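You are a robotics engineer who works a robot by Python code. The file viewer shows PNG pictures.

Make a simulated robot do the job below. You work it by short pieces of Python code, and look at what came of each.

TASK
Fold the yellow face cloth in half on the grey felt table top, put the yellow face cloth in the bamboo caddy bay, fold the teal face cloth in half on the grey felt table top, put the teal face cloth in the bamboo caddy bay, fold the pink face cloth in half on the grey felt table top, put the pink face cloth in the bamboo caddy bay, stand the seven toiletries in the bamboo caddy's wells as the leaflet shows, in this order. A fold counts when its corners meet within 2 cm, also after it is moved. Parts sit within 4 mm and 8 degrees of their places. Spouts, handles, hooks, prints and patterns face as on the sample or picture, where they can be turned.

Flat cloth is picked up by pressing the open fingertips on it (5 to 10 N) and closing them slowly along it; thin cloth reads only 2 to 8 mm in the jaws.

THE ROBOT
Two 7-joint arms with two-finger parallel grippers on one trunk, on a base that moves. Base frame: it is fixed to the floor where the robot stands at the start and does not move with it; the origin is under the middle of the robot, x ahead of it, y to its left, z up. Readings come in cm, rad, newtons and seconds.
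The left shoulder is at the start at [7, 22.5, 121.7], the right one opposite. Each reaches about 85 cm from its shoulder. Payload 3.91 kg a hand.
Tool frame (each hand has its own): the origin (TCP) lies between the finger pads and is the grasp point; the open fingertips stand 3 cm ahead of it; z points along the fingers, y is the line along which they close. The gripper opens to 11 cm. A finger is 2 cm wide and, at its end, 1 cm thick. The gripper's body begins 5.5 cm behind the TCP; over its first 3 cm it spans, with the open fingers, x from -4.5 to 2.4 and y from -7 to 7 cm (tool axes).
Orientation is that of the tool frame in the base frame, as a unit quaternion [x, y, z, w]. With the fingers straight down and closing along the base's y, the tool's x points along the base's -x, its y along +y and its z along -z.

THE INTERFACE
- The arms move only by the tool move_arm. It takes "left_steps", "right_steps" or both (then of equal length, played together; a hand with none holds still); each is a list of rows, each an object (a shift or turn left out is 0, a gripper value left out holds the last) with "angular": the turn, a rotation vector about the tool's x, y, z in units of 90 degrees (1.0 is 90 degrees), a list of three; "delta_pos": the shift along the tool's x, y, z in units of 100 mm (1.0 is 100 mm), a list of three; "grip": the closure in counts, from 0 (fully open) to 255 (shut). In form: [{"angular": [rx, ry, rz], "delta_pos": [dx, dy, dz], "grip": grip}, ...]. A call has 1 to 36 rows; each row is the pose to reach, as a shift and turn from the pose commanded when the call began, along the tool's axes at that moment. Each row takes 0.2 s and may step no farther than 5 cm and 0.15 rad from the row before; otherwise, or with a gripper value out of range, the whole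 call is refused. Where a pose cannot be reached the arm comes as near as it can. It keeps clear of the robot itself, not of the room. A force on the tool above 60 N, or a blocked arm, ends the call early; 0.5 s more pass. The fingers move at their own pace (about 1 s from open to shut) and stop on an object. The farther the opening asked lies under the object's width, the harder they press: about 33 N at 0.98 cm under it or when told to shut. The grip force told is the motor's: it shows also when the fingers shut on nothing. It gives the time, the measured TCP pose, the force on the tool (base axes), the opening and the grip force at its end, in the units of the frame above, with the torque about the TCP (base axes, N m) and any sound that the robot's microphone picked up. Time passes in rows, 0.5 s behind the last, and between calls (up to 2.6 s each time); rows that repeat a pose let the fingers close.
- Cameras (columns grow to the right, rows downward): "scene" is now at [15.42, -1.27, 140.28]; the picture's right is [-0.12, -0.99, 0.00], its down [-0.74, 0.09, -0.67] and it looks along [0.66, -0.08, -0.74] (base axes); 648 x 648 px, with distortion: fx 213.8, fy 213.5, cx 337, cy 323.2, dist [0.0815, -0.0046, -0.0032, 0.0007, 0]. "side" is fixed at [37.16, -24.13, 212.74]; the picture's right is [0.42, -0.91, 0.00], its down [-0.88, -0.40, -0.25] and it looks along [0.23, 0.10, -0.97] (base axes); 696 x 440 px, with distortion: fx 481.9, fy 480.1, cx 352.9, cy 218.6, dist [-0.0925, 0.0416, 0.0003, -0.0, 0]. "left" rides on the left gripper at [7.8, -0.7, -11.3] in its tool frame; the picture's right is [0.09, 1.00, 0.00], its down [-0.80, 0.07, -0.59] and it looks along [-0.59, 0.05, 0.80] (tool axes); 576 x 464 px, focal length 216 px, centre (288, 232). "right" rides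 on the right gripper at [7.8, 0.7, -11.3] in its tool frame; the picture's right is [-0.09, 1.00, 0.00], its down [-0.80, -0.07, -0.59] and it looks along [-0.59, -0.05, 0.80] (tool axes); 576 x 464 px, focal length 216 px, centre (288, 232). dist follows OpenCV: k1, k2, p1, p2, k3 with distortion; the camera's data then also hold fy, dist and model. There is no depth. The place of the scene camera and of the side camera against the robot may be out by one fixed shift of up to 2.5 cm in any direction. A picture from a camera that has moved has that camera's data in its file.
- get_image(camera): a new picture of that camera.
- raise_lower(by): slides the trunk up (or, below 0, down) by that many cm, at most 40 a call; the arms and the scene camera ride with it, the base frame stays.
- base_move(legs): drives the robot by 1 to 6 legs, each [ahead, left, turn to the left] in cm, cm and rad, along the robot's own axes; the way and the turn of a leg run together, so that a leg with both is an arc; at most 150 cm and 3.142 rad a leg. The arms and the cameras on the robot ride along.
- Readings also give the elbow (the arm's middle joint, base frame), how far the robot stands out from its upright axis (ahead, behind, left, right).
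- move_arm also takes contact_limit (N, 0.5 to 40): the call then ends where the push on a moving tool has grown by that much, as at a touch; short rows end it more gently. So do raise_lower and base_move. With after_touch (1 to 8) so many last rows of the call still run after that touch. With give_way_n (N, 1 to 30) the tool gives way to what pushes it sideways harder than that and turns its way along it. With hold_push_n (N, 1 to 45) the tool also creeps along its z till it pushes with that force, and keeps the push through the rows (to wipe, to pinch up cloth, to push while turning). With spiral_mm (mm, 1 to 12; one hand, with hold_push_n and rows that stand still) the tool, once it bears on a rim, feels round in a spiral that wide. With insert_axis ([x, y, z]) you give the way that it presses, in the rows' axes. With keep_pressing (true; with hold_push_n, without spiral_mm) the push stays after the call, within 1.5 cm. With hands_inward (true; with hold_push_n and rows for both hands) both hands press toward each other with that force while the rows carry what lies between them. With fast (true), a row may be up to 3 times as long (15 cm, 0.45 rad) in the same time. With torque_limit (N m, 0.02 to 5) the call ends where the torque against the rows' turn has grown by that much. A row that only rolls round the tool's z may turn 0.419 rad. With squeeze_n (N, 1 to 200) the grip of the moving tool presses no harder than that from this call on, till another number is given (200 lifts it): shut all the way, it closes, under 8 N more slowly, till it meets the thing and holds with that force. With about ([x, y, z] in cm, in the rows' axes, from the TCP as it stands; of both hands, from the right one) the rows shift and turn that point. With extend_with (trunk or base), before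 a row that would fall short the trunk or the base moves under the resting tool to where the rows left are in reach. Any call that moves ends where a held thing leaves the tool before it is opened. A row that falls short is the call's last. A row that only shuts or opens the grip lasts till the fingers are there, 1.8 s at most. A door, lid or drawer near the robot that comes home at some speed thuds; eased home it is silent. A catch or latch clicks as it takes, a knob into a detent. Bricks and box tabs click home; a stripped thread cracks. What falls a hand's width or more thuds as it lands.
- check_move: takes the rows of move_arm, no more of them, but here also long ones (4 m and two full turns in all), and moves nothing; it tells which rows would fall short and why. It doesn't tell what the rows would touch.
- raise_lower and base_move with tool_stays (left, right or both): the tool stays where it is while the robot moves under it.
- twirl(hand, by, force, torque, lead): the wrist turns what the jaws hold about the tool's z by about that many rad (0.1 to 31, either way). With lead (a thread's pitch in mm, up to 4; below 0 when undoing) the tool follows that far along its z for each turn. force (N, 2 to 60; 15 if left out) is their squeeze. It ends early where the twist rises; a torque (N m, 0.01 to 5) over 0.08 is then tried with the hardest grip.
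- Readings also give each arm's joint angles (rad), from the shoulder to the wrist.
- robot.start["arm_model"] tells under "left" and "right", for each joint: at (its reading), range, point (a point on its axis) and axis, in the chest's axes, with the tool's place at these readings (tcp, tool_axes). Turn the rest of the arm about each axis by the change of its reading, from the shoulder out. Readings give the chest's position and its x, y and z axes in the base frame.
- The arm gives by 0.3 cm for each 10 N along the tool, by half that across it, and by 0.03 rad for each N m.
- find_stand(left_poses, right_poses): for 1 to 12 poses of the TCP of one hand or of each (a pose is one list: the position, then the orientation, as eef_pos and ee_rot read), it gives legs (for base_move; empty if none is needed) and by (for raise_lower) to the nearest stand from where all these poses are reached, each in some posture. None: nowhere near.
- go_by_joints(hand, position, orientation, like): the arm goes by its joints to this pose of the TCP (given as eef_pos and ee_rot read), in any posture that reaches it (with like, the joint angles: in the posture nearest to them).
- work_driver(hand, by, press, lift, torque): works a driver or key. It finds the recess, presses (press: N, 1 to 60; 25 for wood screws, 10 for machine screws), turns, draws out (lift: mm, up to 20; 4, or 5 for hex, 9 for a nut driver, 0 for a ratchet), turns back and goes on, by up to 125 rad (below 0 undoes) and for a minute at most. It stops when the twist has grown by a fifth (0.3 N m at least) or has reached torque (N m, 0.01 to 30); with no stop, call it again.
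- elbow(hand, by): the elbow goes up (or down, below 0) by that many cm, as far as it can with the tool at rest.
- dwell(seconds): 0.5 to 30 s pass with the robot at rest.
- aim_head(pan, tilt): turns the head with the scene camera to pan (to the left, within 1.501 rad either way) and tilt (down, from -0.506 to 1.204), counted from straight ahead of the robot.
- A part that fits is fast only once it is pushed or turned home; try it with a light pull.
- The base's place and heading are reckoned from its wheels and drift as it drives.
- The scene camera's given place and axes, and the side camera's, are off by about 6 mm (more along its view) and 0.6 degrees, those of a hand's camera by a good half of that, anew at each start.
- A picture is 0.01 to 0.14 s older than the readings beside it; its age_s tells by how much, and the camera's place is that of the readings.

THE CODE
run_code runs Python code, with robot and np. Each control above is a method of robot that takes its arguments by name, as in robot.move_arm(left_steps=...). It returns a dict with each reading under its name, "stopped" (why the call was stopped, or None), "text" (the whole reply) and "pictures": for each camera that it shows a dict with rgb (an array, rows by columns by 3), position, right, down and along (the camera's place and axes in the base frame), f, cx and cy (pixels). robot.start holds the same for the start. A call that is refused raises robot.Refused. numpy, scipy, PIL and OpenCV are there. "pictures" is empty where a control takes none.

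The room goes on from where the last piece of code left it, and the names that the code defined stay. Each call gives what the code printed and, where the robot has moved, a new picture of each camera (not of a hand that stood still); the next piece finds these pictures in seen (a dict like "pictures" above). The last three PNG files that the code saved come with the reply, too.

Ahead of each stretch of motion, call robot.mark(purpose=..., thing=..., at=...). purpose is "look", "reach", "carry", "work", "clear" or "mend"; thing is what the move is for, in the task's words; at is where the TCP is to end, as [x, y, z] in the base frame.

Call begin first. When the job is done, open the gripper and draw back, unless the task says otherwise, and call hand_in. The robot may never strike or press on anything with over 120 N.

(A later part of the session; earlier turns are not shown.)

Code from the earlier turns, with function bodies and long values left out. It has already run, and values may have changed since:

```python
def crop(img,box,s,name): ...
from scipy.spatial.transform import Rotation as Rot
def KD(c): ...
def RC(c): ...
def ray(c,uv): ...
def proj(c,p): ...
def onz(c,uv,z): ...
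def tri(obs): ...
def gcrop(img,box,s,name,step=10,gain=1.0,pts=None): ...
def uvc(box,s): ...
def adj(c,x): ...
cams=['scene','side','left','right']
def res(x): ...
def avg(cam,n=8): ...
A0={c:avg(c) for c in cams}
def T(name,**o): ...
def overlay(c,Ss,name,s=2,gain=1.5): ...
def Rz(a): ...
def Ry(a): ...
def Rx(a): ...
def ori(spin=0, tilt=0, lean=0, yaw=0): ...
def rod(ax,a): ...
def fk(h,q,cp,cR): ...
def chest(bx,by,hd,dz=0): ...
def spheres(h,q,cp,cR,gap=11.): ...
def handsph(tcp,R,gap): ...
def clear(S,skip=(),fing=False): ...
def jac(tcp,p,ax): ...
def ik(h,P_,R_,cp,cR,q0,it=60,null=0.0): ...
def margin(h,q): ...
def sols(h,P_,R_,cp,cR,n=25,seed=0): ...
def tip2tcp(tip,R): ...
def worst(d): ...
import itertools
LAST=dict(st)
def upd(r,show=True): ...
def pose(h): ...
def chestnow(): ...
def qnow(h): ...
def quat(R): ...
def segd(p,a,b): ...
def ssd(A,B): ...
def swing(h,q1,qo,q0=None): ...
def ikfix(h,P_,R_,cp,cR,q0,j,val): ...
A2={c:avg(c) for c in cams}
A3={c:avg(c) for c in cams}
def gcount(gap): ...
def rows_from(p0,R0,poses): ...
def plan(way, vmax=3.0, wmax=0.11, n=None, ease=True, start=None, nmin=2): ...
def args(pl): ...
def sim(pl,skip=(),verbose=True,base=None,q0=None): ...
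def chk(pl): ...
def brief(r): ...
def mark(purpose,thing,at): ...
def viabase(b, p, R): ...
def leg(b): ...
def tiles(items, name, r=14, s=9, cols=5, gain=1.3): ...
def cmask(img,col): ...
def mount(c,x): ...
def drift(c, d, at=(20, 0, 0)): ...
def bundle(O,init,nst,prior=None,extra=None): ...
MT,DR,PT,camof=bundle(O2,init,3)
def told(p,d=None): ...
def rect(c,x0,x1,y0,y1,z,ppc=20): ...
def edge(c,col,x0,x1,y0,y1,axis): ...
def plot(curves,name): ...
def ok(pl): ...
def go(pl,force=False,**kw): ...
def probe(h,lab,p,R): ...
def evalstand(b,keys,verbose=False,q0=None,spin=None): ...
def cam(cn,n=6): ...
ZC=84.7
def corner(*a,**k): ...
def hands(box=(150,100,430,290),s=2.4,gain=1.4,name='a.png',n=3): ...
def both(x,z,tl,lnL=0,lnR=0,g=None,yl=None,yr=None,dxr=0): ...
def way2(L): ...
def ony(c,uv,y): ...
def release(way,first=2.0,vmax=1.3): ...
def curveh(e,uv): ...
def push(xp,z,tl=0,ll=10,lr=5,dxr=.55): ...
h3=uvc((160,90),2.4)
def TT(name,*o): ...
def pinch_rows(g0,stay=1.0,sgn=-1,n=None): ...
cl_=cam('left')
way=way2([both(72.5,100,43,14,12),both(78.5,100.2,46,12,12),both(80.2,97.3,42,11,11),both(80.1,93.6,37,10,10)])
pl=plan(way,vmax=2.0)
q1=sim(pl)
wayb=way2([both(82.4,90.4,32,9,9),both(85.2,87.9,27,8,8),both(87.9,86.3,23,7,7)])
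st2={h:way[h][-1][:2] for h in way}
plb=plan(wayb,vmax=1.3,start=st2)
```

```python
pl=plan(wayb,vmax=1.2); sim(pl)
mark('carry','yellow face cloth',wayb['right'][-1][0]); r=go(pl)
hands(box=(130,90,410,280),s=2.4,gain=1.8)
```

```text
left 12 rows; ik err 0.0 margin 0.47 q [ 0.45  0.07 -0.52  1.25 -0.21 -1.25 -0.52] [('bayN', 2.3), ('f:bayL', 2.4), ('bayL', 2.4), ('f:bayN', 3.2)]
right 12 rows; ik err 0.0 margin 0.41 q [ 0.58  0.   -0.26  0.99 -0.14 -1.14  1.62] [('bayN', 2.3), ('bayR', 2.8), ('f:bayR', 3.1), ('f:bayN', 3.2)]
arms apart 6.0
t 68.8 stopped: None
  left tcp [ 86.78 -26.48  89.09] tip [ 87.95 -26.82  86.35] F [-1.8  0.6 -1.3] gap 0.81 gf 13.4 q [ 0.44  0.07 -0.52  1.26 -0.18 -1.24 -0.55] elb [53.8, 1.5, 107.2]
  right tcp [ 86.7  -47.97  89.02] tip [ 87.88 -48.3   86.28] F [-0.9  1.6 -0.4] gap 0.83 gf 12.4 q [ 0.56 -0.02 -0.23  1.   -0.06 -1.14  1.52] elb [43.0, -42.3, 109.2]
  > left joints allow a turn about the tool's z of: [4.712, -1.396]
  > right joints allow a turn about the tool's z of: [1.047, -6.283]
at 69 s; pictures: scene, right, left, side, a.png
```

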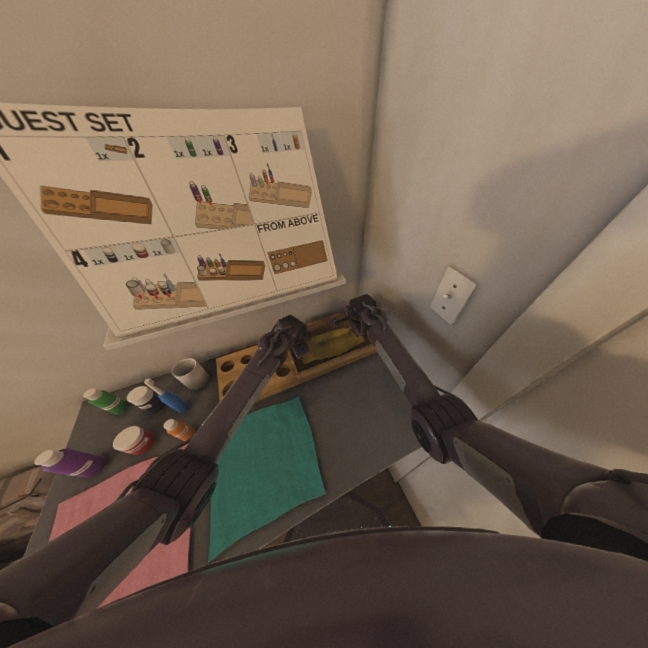

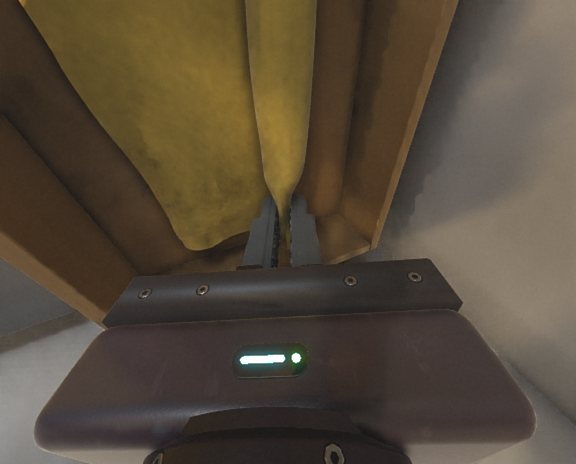

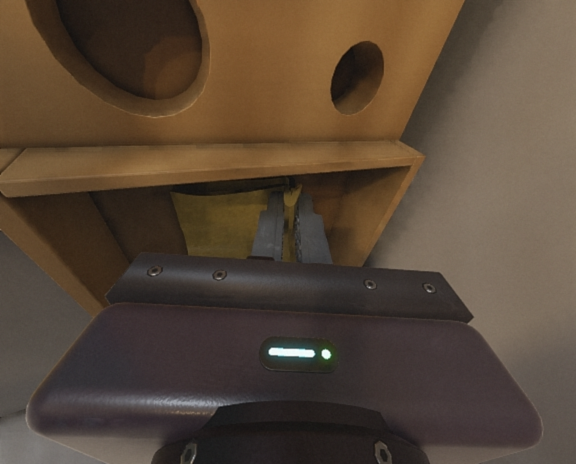

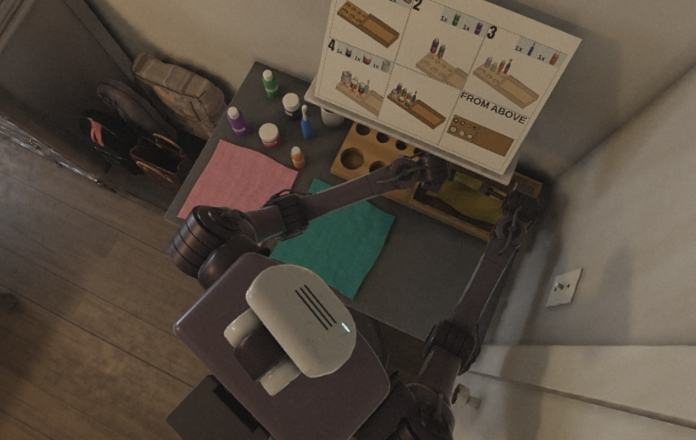

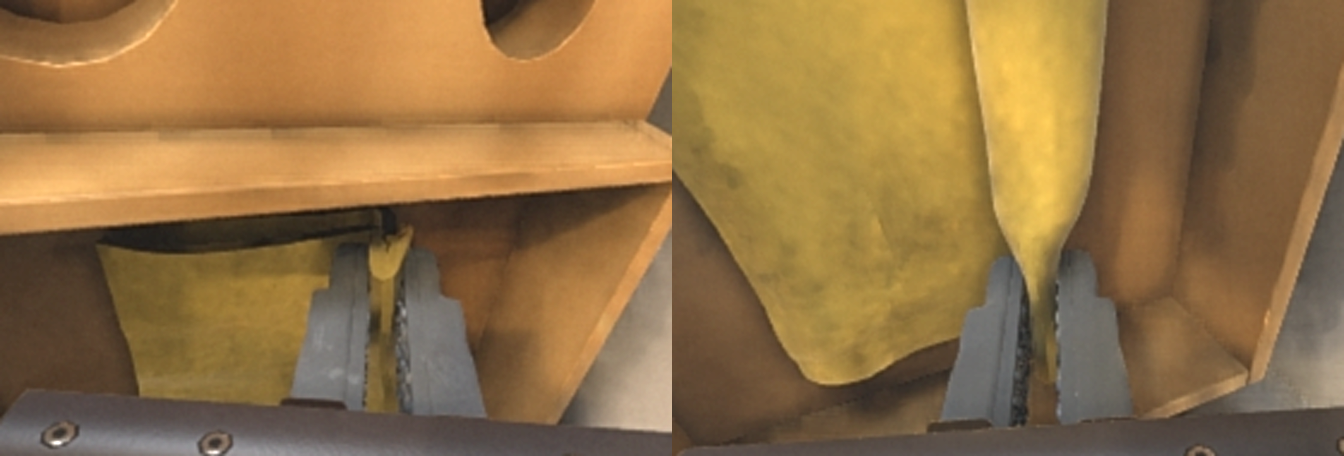

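```python
def unpinch(hs,g1,dz=-.4,stay=1.0):
    pl={}
    for h in hs:
        p0,R0=pose(h); g0=LAST[h+'_finger_gap']; ps=[(p0+[0,0,dz],R0,None)]; prev=g0
        ax=R0[:,1]*np.sign(R0[0,1])
        for g_ in list(np.linspace(1.6,g1,5))+[g1]:
            ps.append((p0+[0,0,dz]+ax*stay*(prev-g0)/2,R0,g_)); prev=g_
        pl[h]=(p0,R0,ps)
    return pl
pl=unpinch(('left','right'),4.5); sim(pl)
mark('clear','yellow face cloth',pl['right'][2][-1][0]); r=go(pl)
hands(box=(130,90,410,280),s=2.4,gain=1.8)
```

```text
left 7 rows; ik err 0.0 margin 0.45 q [ 0.48  0.05 -0.48  1.2  -0.2  -1.23 -0.57] [('f:bayF', 1.5), ('bayL', 2.1), ('f:bayL', 2.3), ('bayN', 2.3)]
right 7 rows; ik err 0.0 margin 0.39 q [ 0.65  0.   -0.29  0.89 -0.18 -1.1   1.68] [('f:bayF', 1.6), ('bayN', 2.2), ('bayR', 2.3), ('f:bayR', 3.1)]
arms apart 6.4
t 71.1 stopped: None
  left tcp [ 88.42 -26.39  89.47] tip [ 89.58 -26.74  86.73] F [-2.7 -0.8  2.1] gap 4.47 gf 0.1 q [ 0.48  0.05 -0.48  1.2  -0.21 -1.23 -0.57] elb [54.7, 0.8, 107.8]
  right tcp [ 88.42 -47.89  89.39] tip [ 89.59 -48.22  86.65] F [-1.1  2.4  1.5] gap 4.45 gf 0.1 q [ 0.64 -0.04 -0.24  0.89 -0.05 -1.11  1.52] elb [44.9, -42.2, 110.7]
  > left joints allow a turn about the tool's z of: [4.538, -1.396]
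  > right joints allow a turn about the tool's z of: [1.222, -6.283]
at 71 s; pictures: scene, right, left, side, a.png
```

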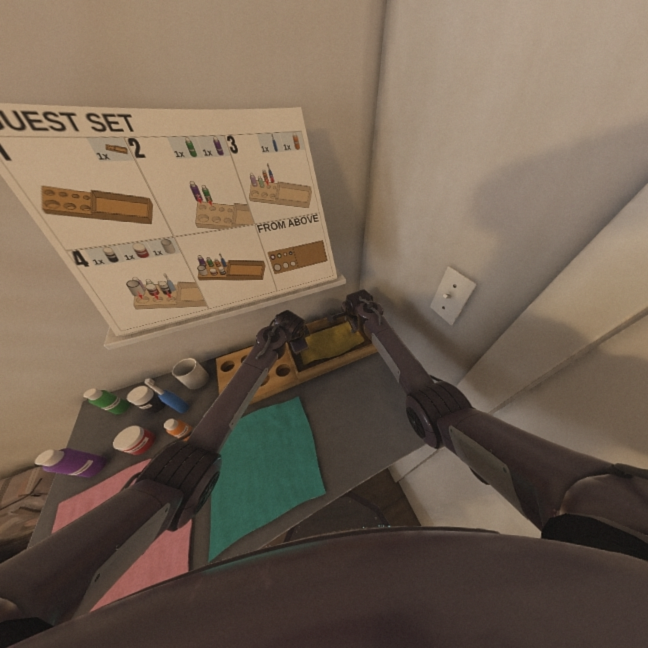

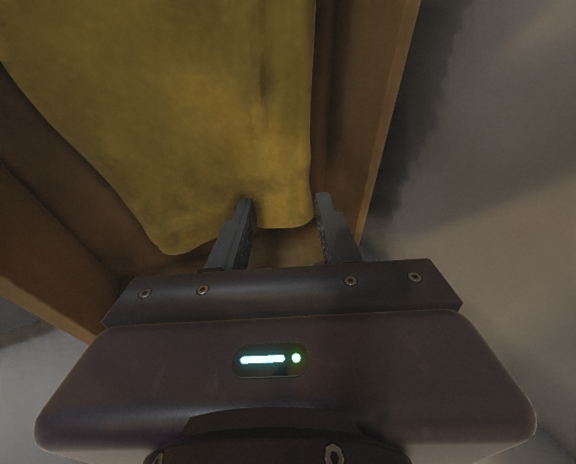

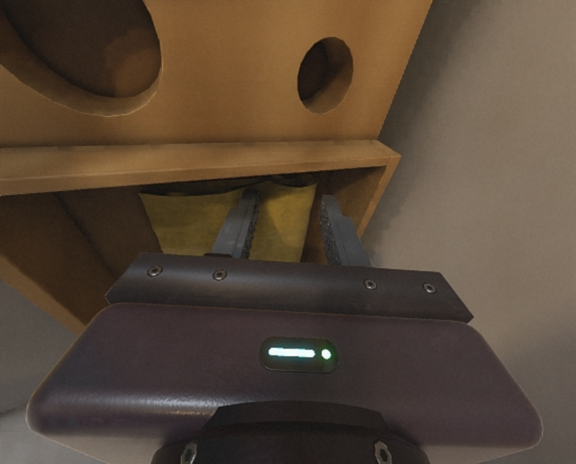

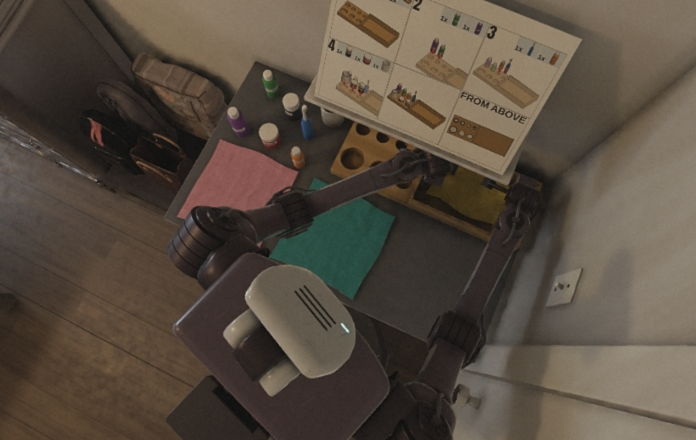

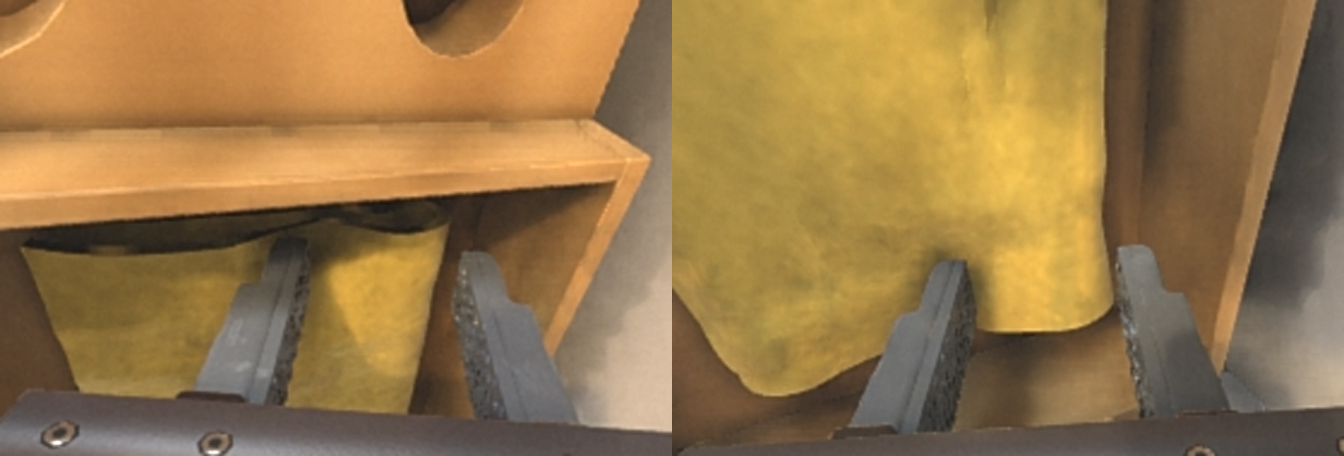

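```python
cr_=cam('right'); p0,R0=pose('right')
def intool(c,h,uv,axis,val):
    p0,R0=pose(h); o,d=ray(c,uv); o=R0.T@(o-p0); d=R0.T@d; return o+d*(val-o[axis])/d[axis]
for lab,uv in(('rail',(102,326)),('rail',(128,275)),('rail',(432,258)),('rail',(463,305)),('hous',(35,440)),('hous',(536,425)),('hous',(108,329)),('hous',(458,310))):
    print(lab,intool(cr_,'right',uv,0,2.4),intool(cr_,'right',uv,0,1.6))
def keysfold(xf,xn,yl,yr):
    return {h:[([xf-3,y,84.4],0,0),([xf-10,y,92],10,l*.5),([xn+7,y,86],20,l),([xn+7,y,86],0,l*.5),([xn+1.5,y,87.7],6,l*.7),([xn+10,y,84.5],0,0),([xn+16,y,98],36,l)] for h,y,l in(('left',yl,8),('right',yr,0))}
KB={h:[([79,y,101.5],46,l),([88,y,87.5],23,l*.6),([89.6,y,87.5],23,l*.6)] for h,y,l in(('left',-26.8,12),('right',-48.3,12))}
def evalstand(b,keys,verbose=False,skip=()):
    cp_,cR_=chest(*b); sc_=[]
    for h in keys:
        q={'left':np.array([.3,-.1,-.6,1.4,.05,-1.65,-.75]),'right':np.array([.22,0,.1,1.5,-.05,-1.65,1.3])}[h].copy()
        for tip,tl,ln in keys[h]:
            R=ori(-90,tl,ln); q,e=ikfix(h,tip2tcp(tip,R),R,cp_,cR_,q,4,0.)
            S=spheres(h,q,cp_,cR_,3); cl2=clear(S[S[:,4]<2],skip)
            sc_.append(min(margin(h,q)*20,(q[1]+.13)*50,min(cl2.values())*.7,(q[3]-.35)*14,(q[5]+1.85)*30)-e*5)
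            if verbose: print(h,np.array(tip),tl,q,round(e,2),worst(cl2))
    return min(sc_)
KT=keysfold(71.7,46.4,2.9,-19.0); KTB={h:KT[h]+KB[h] for h in KT}
out=[]
for b in itertools.product((24,27,29),(-9,-13,-17),(0,-6,-12),(12,16)): out.append((round(float(evalstand(b,KTB)),2),b))
out.sort(reverse=True); print(out[:6]); evalstand(out[0][1],KTB,True)
```

```text
rail [ 2.4  -5.07 -7.72] [ 1.6  -5.95 -7.21]
rail [ 2.4  -5.56 -5.64] [ 1.6  -6.5  -4.83]
rail [ 2.4   5.61 -5.78] [ 1.6   6.26 -4.99]
rail [ 2.4   5.46 -7.67] [ 1.6   6.09 -7.15]
hous [  2.4   -4.69 -10.24] [  1.6   -5.51 -10.09]
hous [  2.4    5.15 -10.21] [  1.6    5.73 -10.05]
hous [ 2.4  -4.81 -7.83] [ 1.6  -5.64 -7.34]
hous [ 2.4   5.23 -7.81] [ 1.6   5.83 -7.31]
[(-6.03, (24, -9, -12, 12)), (-6.23, (24, -13, -12, 16)), (-14.1, (24, -13, -6, 12)), (-15.59, (24, -13, -6, 16)), (-15.7, (27, -17, -6, 16)), (-15.77, (24, -9, -12, 16))]
left [68.7  2.9 84.4] 0 [-0.13  0.01 -0.05  1.82  0.   -1.7  -1.31] 0.0 ('orange', 11.5)
left [61.7  2.9 92. ] 10 [-0.47  0.03 -0.09  2.31  0.   -1.65 -1.27] 0.0 ('shelf', 20.0)
left [53.4  2.9 86. ] 20 [-0.44  1.08 -0.72  2.35  0.   -1.05 -0.12] 0.0 ('table', 18.4)
left [53.4  2.9 86. ] 0 [-0.67 -0.   -0.11  2.26  0.   -1.58 -1.28] 0.0 ('table', 18.4)
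left [47.9  2.9 87.7] 6 [-0.96  0.23 -0.2   2.44  0.   -1.33 -1.06] 0.0 ('table', 20.7)
left [56.4  2.9 84.5] 0 [-0.53  0.09 -0.16  2.15  0.   -1.62 -1.18] 0.0 ('table', 16.7)
left [62.4  2.9 98. ] 36 [-0.28  1.18 -0.61  2.51  0.   -1.2  -0.07] 1.21 ('shelf', 24.3)
left [ 79.  -26.8 101.5] 46 [ 0.74  0.21 -1.21  1.65  0.   -1.43 -0.06] 0.0 ('shelf', 10.6)
left [ 88.  -26.8  87.5] 23 [ 0.69 -0.21 -0.57  0.8   0.   -1.13 -0.72] 0.0 ('shelf', 5.4)
left [ 89.6 -26.8  87.5] 23 [ 0.75 -0.24 -0.54  0.69  0.   -1.08 -0.75] 0.0 ('shelf', 4.8)
right [ 68.7 -19.   84.4] 0 [ 0.19 -0.11 -0.5   1.45  0.   -1.67  1.88] 0.0 ('shelf', 13.3)
right [ 61.7 -19.   92. ] 10 [-0.02  0.11 -0.65  1.98  0.   -1.75  2.02] 0.0 ('knob', 12.9)
right [ 53.4 -19.   86. ] 20 [ 0.01  0.6  -1.07  2.12  0.   -1.38  2.54] 0.0 ('wallR', 2.9)
right [ 53.4 -19.   86. ] 0 [-0.2   0.15 -0.65  1.98  0.   -1.73  2.03] 0.0 ('knob', 15.1)
right [ 47.9 -19.   87.7] 6 [-0.29  0.41 -0.8   2.21  0.   -1.63  2.24] 0.0 ('wallR', 9.2)
right [ 56.4 -19.   84.5] 0 [-0.14  0.09 -0.62  1.86  0.   -1.7   1.99] 0.0 ('knob', 14.9)
right [ 62.4 -19.   98. ] 36 [ 0.29  0.6  -1.1   2.26  0.   -1.47  2.59] 0.0 ('wallR', 1.4)
right [ 79.  -48.3 101.5] 46 [ 0.15 -0.23  0.27  1.87  0.   -1.17  0.92] 0.0 ('switch', 8.1)
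right [ 88.  -48.3  87.5] 23 [ 0.61  0.03  0.01  0.93  0.   -1.13  1.32] 0.0 ('shelf', 6.8)
right [ 89.6 -48.3  87.5] 23 [ 0.69  0.03 -0.    0.82  0.   -1.09  1.32] 0.0 ('brkR', 6.1)
at 71 s; pictures: none, as the robot has not moved
```

```python
def keysfold(xf,xn,yl,yr,ll=0,lr=0):
    return {h:[([xf-3,y,84.4],0,0),([xf-10,y,91.5],10,l*.5),([xn+7,y,86],15,l),([xn+7,y,86],0,l*.5),([xn+1.5,y,87.7],6,l*.7),([xn+10,y,84.5],0,0),([xn+18,y,98],36,l)] for h,y,l in(('left',yl,ll),('right',yr,lr))}
KT=keysfold(71.7,48.4,2.9,-19.0)
out=[]
for b in itertools.product((20,23,26),(-5,-8,-11),(4,0,-4,-8),(12,15)): out.append((round(float(evalstand(b,KT)),2),b))
out.sort(reverse=True); print(out[:10]); evalstand(out[0][1],KT,True)
gcrop(A2['right']['rgb'],(420,160,576,320),6,'a.png',gain=2)
gcrop(A0['scene']['rgb'],(390,230,560,350),6,'b.png',gain=2)
gcrop(A3['side']['rgb'],(200,140,400,300),6,'c.png',gain=2.4)
```

```text
[(4.4, (23, -5, -4, 15)), (3.69, (20, -5, -4, 15)), (3.64, (23, -5, -8, 15)), (3.57, (23, -5, -4, 12)), (3.55, (23, -5, -8, 12)), (3.5, (23, -5, 0, 15)), (3.43, (20, -8, 0, 12)), (3.39, (23, -5, 0, 12)), (3.37, (20, -5, -4, 12)), (3.24, (20, -8, 0, 15))]
left [68.7  2.9 84.4] 0 [ 0.05 -0.02 -0.29  1.56  0.   -1.61 -1.21] 0.0 ('orange', 11.6)
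left [61.7  2.9 91.5] 10 [-0.19  0.2  -0.46  2.05  0.   -1.64 -1.  ] 0.0 ('shelf', 19.5)
left [55.4  2.9 86. ] 15 [-0.23  0.54 -0.75  2.08  0.   -1.38 -0.61] 0.0 ('table', 18.0)
left [55.4  2.9 86. ] 0 [-0.32  0.15 -0.44  1.98  0.   -1.63 -1.04] 0.0 ('table', 18.1)
left [49.9  2.9 87.7] 6 [-0.41  0.43 -0.63  2.18  0.   -1.53 -0.75] 0.0 ('table', 20.0)
left [58.4  2.9 84.5] 0 [-0.24  0.1  -0.4   1.87  0.   -1.61 -1.09] 0.0 ('table', 16.9)
left [66.4  2.9 98. ] 36 [ 0.21  0.75 -0.97  2.22  0.   -1.42 -0.37] 0.0 ('shelf', 21.4)
right [ 68.7 -19.   84.4] 0 [ 0.1  -0.03 -0.28  1.5   0.   -1.61  1.79] 0.0 ('shelf', 13.2)
right [ 61.7 -19.   91.5] 10 [-0.19  0.14 -0.39  2.02  0.   -1.63  1.91] 0.0 ('knob', 18.0)
right [ 55.4 -19.   86. ] 15 [-0.36  0.42 -0.54  2.07  0.   -1.33  2.17] 0.0 ('wallR', 12.2)
right [ 55.4 -19.   86. ] 0 [-0.31  0.12 -0.37  1.96  0.   -1.64  1.89] 0.0 ('table', 18.1)
right [ 49.9 -19.   87.7] 6 [-0.49  0.34 -0.47  2.18  0.   -1.5   2.07] 0.0 ('wallR', 14.5)
right [ 58.4 -19.   84.5] 0 [-0.22  0.08 -0.35  1.84  0.   -1.61  1.86] 0.0 ('table', 16.8)
right [ 66.4 -19.   98. ] 36 [-0.03  0.62 -0.69  2.2   0.   -1.3   2.41] 0.0 ('wallR', 6.3)
at 71 s; pictures: a.png, b.png, c.png
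```

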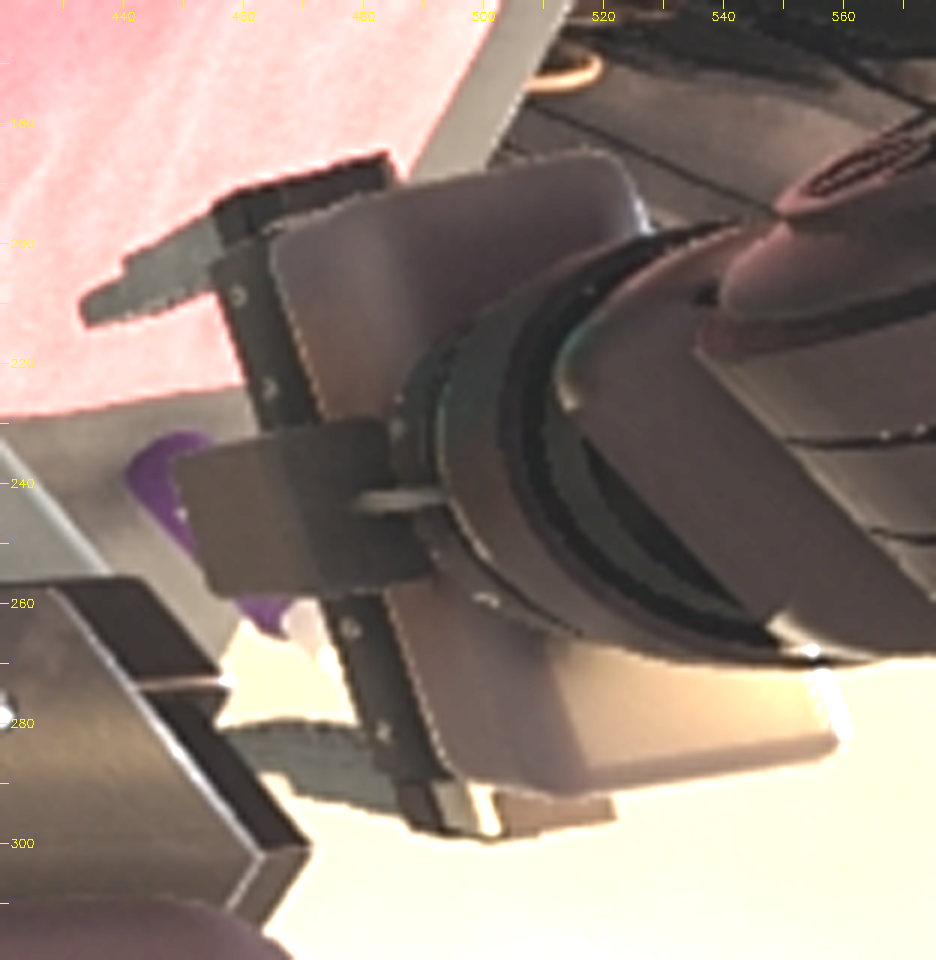

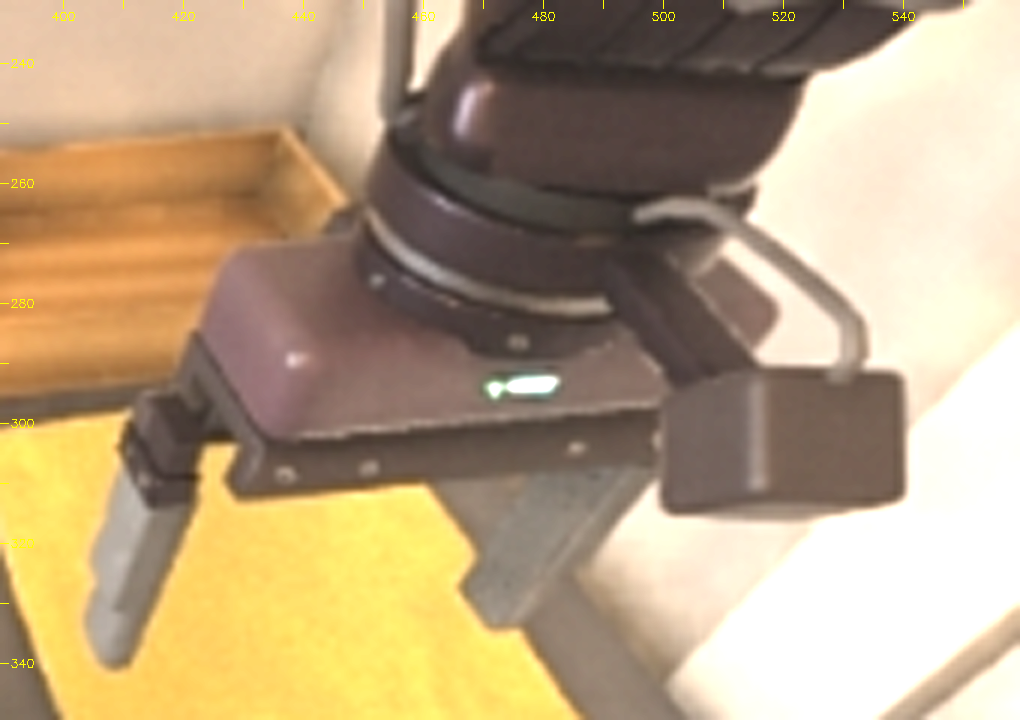

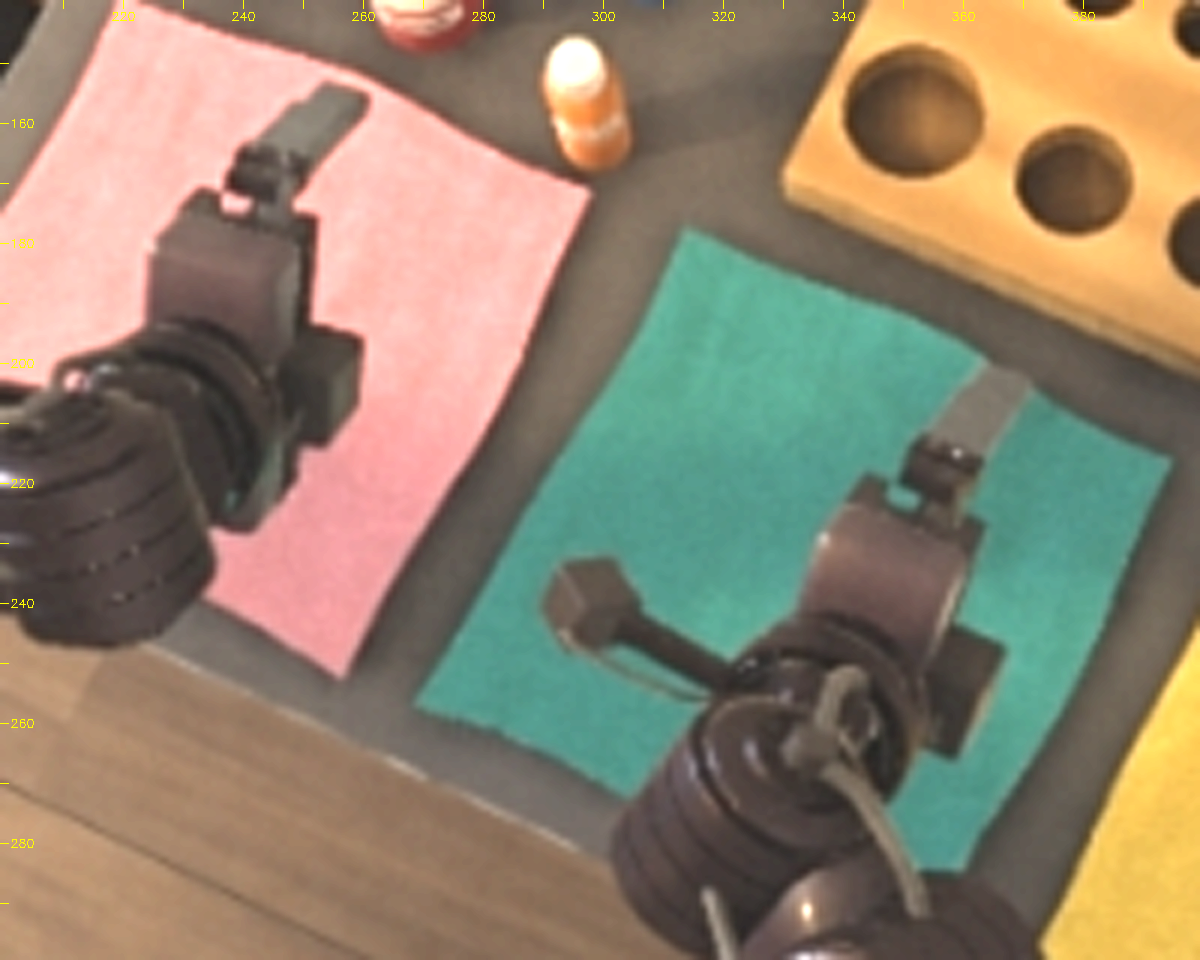

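```python
def handsph(tcp,R,gap):
    L=[(0,0,-14.5,4.2,3),(-3.2,0,-7.5,2.2,3),(-3.2,0,-10,2.2,3)]+[(0,y,-10,2.7,3) for y in(-3.7,-1.8,0,1.8,3.7)]+[(x,y,z,1.,3) for y in np.linspace(-4.9,4.9,7) for x in(-1.55,1.55) for z in(-6.4,-8.5,-11)]+[(8.4,0,-12.4,2.4,4)]
    L+=[(x,s*(gap/2+o),z,r,5) for s in(-1,1) for z,r,o,xs in((-4.8,1.1,.7,(-.3,.3)),(-2.8,.9,.75,(-.3,.3)),(-.8,.85,.7,(-.3,.3)),(1,.6,.5,(-.5,.5)),(2.45,.58,.5,(-.5,.5))) for x in xs]
    L=np.array(L,float); L[:,:3]=L[:,:3]@R.T+tcp; return L
BT=(23,-5,-4,12)
way=way2([both(88,90.5,28,8,8,g=5),both(81,94.5,32,8,8,g=5.6)])
for h,y in(('left',2.6),('right',-19.1)):
    R=ori(-90,12,0,-2); p,R=viabase(BT,tip2tcp([66.5,y,90.5],R),R); pm=(way[h][-1][0]+p)/2+[-1,0,1.5]
    Rm=Rot.from_matrix([way[h][-1][1],R]).mean().as_matrix()
    way[h]+=[(pm,Rm,5.6),(p,R,5.6)]
pl=plan(way,vmax=2.8); q1=sim(pl); print(way['left'][-1][0],way['right'][-1][0])
mark('clear','yellow face cloth',way['right'][-1][0]); r=go(pl)
```

```text
left 14 rows; ik err 0.0 margin 0.32 q [-0.1   0.09 -0.34  2.   -0.25 -1.68 -0.94] [('f:bayF', 1.8), ('f:bayL', 2.4), ('shelf', 2.7), ('f:bayN', 2.9)]
right 14 rows; ik err 0.0 margin 0.33 q [-0.05  0.1  -0.39  1.96  0.02 -1.68  1.92] [('f:bayF', 1.8), ('f:bayR', 2.7), ('f:bayN', 2.9), ('shelf', 4.3)]
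arms apart 5.2
[ 69.61 -17.06  93.43] [ 64.45 -38.13  93.43]
t 74.2 stopped: None
  left tcp [ 69.6  -17.08  93.27] tip [ 70.2  -17.25  90.34] F [-0.7  0.   0.1] gap 5.49 gf 0.1 q [-0.1   0.08 -0.33  1.99 -0.29 -1.67 -0.91] elb [39.3, 6.9, 103.6]
  right tcp [ 64.4  -38.07  93.3 ] tip [ 65.02 -38.25  90.37] F [-0.3  1.9 -0.4] gap 5.62 gf 0.0 q [-0.04  0.13 -0.43  1.95  0.14 -1.66  1.84] elb [25.5, -41.1, 103.7]
  > left joints allow a turn about the tool's z of: [2.269, -0.698]
  > right joints allow a turn about the tool's z of: [1.92, -1.92]
at 74 s; pictures: scene, right, left, side
```

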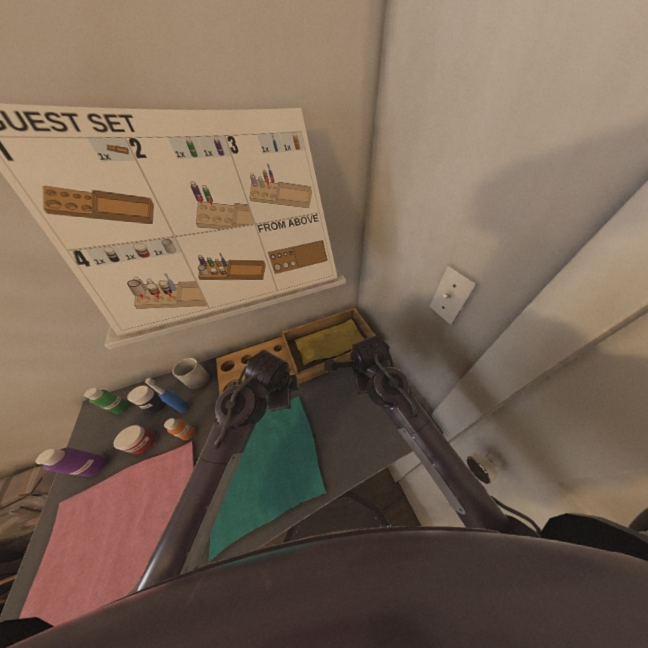

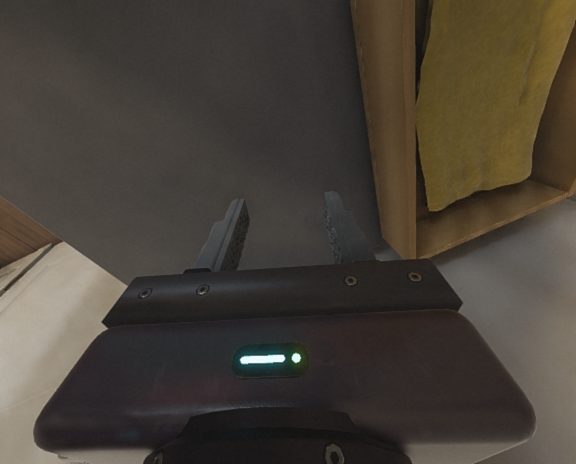

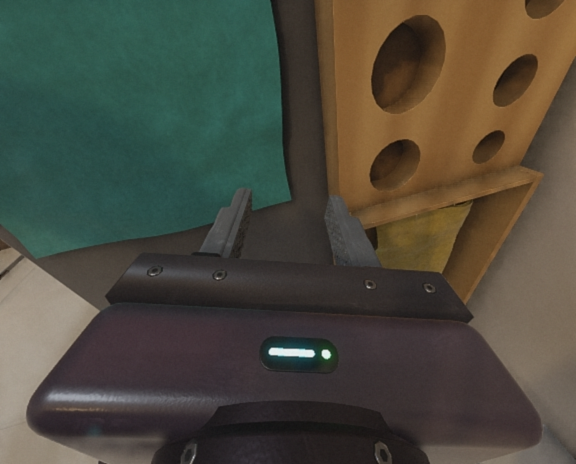

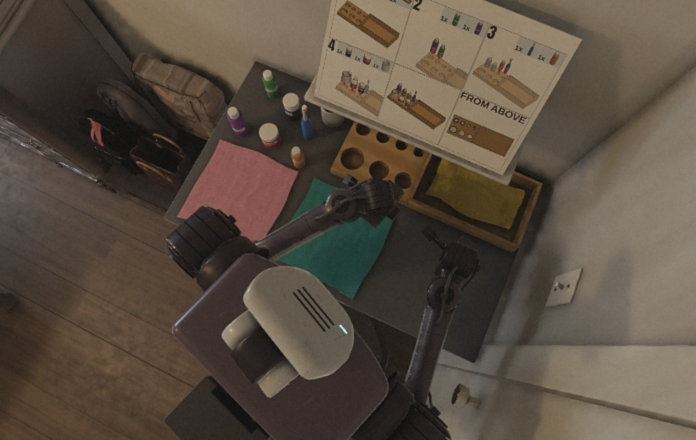

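```python
A7={c:avg(c) for c in cams}; L7=dict(LAST)
gcrop(A7['right']['rgb'],(390,0,576,240),5,'a.png',gain=2.2)
gcrop(A7['side']['rgb'],(405,145,550,255),8,'b.png',gain=2.8)
gcrop(A7['scene']['rgb'],(280,300,385,380),11,'c.png',gain=2.2)
```

```text
at 74 s; pictures: a.png, b.png, c.png
```

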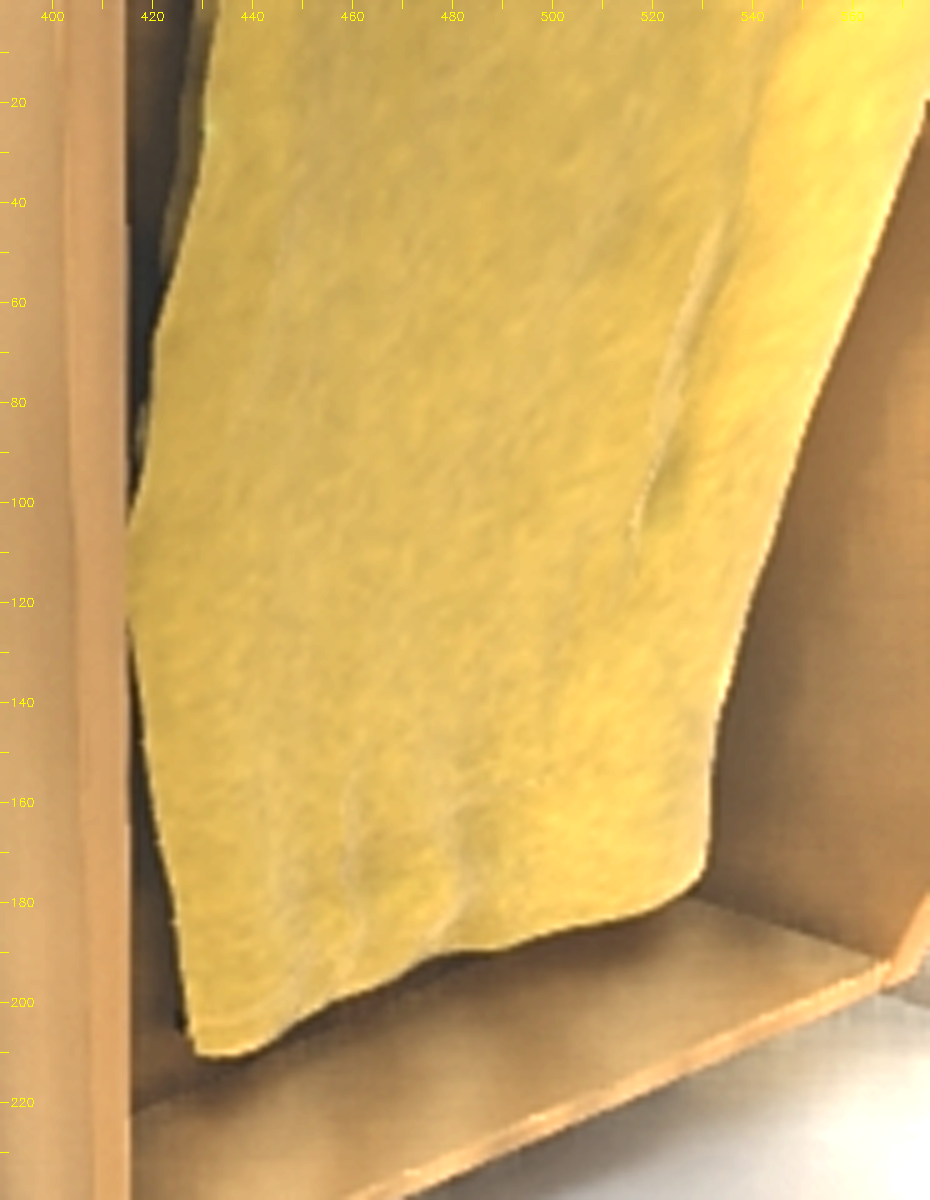

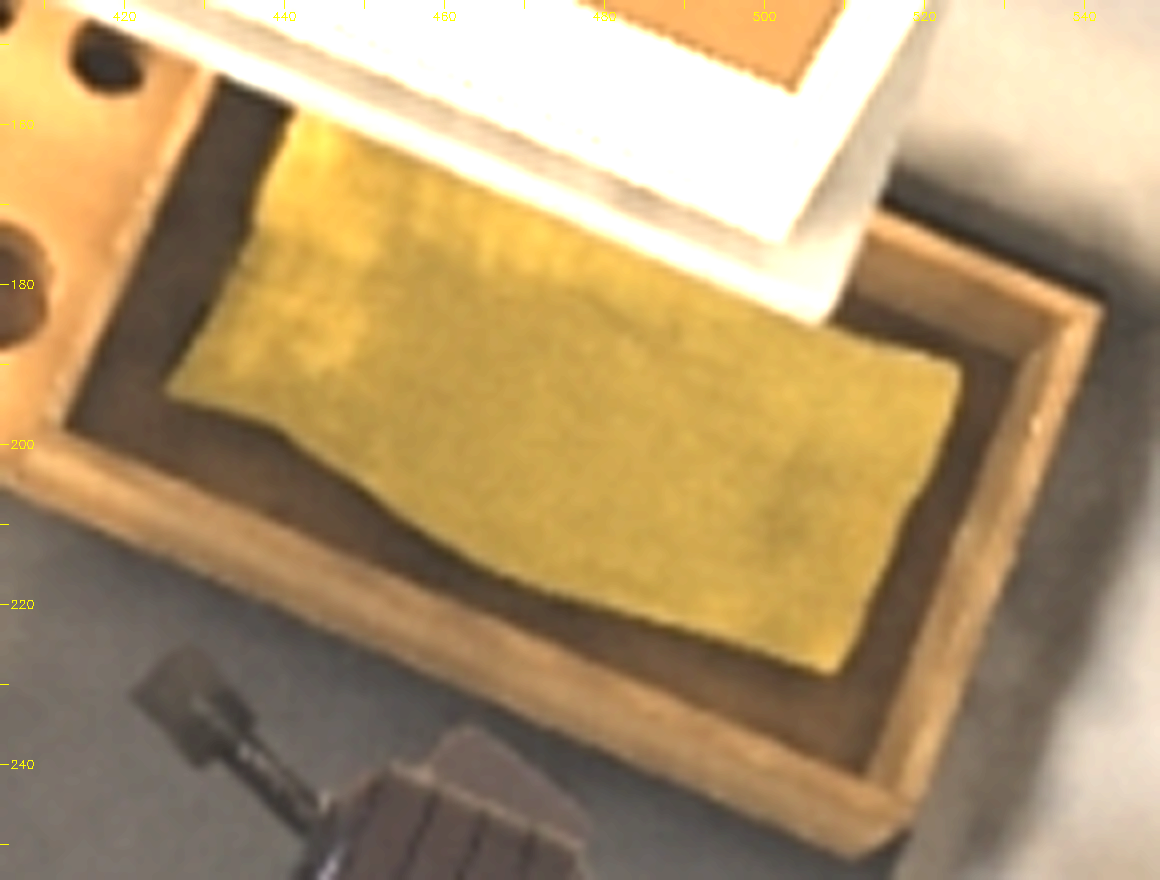

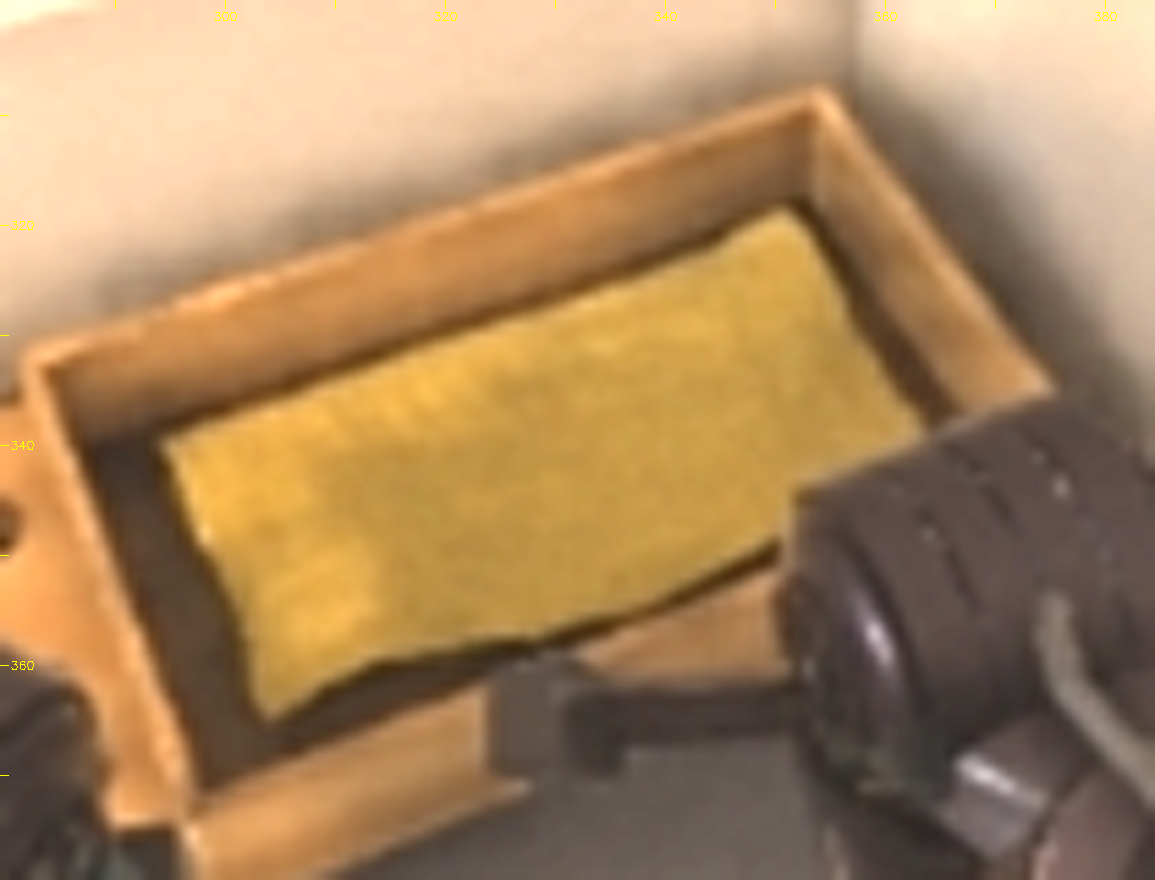

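```python
def drivesim(b1,n=6,skip=()):
    x,y,hd=LAST['robot x, y, heading']; b0=np.array([x,y,np.degrees(hd),LAST['chest position'][2]-121.63]); worst_={}
    for t in np.linspace(0,1,n):
        c1,c2=chest(*(b0*(1-t)+np.array(b1)*t))
        for h in('left','right'):
            for k,v in clear(spheres(h,qnow(h),c1,c2,LAST[h+'_finger_gap']),skip,fing=True).items(): worst_[h[0]+':'+k]=min(worst_.get(h[0]+':'+k,99),v)
    print([(k,round(float(v),1)) for k,v in sorted(worst_.items(),key=lambda kv:kv[1])[:6]]); return min(worst_.values())
if drivesim(BT)>2:
    mark('reach','teal face cloth',[66,-19.1,93.4])
    r=upd(robot.base_move(legs=[leg(BT)]),False); brief(r); print(LAST['robot x, y, heading'])
```

```text
[('l:block', 4.3), ('l:bayN', 4.4), ('l:bayL', 4.4), ('l:table', 5.5), ('r:table', 5.6), ('r:bayN', 6.0)]
t 76.1 stopped: None
  left tcp [66.1   2.41 93.26] tip [66.72  2.38 90.33] F [-1.3  1.2 -0.7] gap 5.49 gf 0.0 q [-0.1   0.08 -0.33  1.98 -0.29 -1.67 -0.91] elb [31.0, 18.6, 103.6]
  right tcp [ 65.95 -19.26  93.3 ] tip [ 66.59 -19.29  90.37] F [0.2 2.5 1.2] gap 5.62 gf 0.1 q [-0.04  0.13 -0.43  1.95  0.14 -1.66  1.84] elb [28.8, -31.3, 103.7]
[23.11, -5.27, -0.075]
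at 76 s; pictures: scene, right, left, side
```

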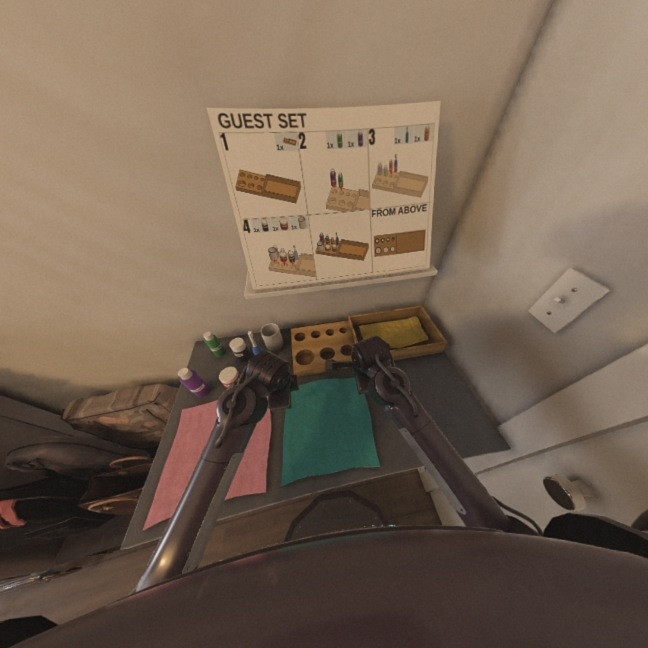

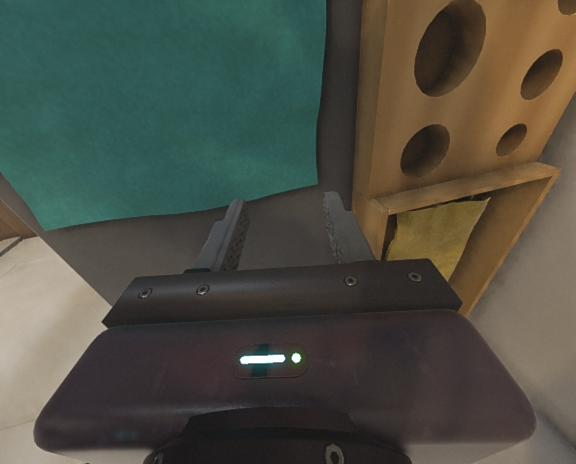

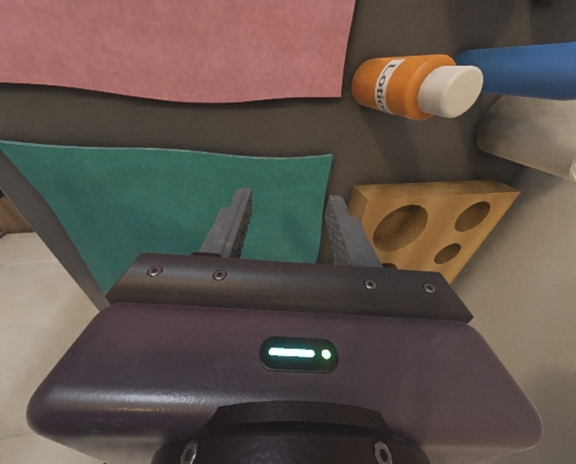

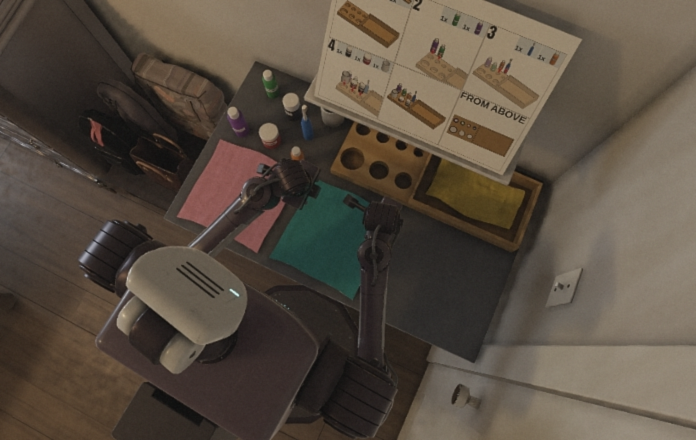

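```python
A8={c:avg(c) for c in cams}; L8=dict(LAST)
cl_,cr_,csc=[mount(A8[c],MT[c]) for c in('left','right','scene')]
TC={}
for lab,c,uv in(('FL',cl_,(333,155)),('FR',cr_,(318,184)),('NR',cr_,(48,231)),('NL',csc,(281,486)),('NRs',csc,(381,466))):
    u=corner(c['rgb'],uv,'t',8); TC[lab]=onz(c,u,ZC); print(lab,u,TC[lab],PT['t'+lab[:2]])
for c,y0,y1 in((cl_,0.5,4),(cr_,-20.3,-17)):
    ys,xe=edge(c,'t',70.3,73.3,y0,y1,0); print(ys[::14],xe[::14])
gcrop(A8['right']['rgb'],(375,175,520,290),8,'a.png',gain=2.5)
```

```text
FL [332.7  153.45] [72.12  4.25 84.7 ] [72.39  4.23 84.7 ]
FR [317.67 183.62] [ 71.16 -20.8   84.7 ] [ 71.45 -20.77  84.78]
NR [ 44.47 230.73] [ 45.94 -19.7   84.7 ] [ 46.18 -19.59  84.7 ]
NL [280.44 486.29] [46.81  5.28 84.7 ] [47.07  5.41 84.71]
NRs [379.98 465.99] [ 45.93 -19.65  84.7 ] [ 46.18 -19.59  84.7 ]
[4.  3.3 2.6 1.9 1.2] [72.15 72.1  72.1  72.05 72.  ]
[-17.  -17.7 -18.4 -19.1 -19.8] [71.1  71.1  71.05 71.1  71.1 ]
at 76 s; pictures: a.png
```

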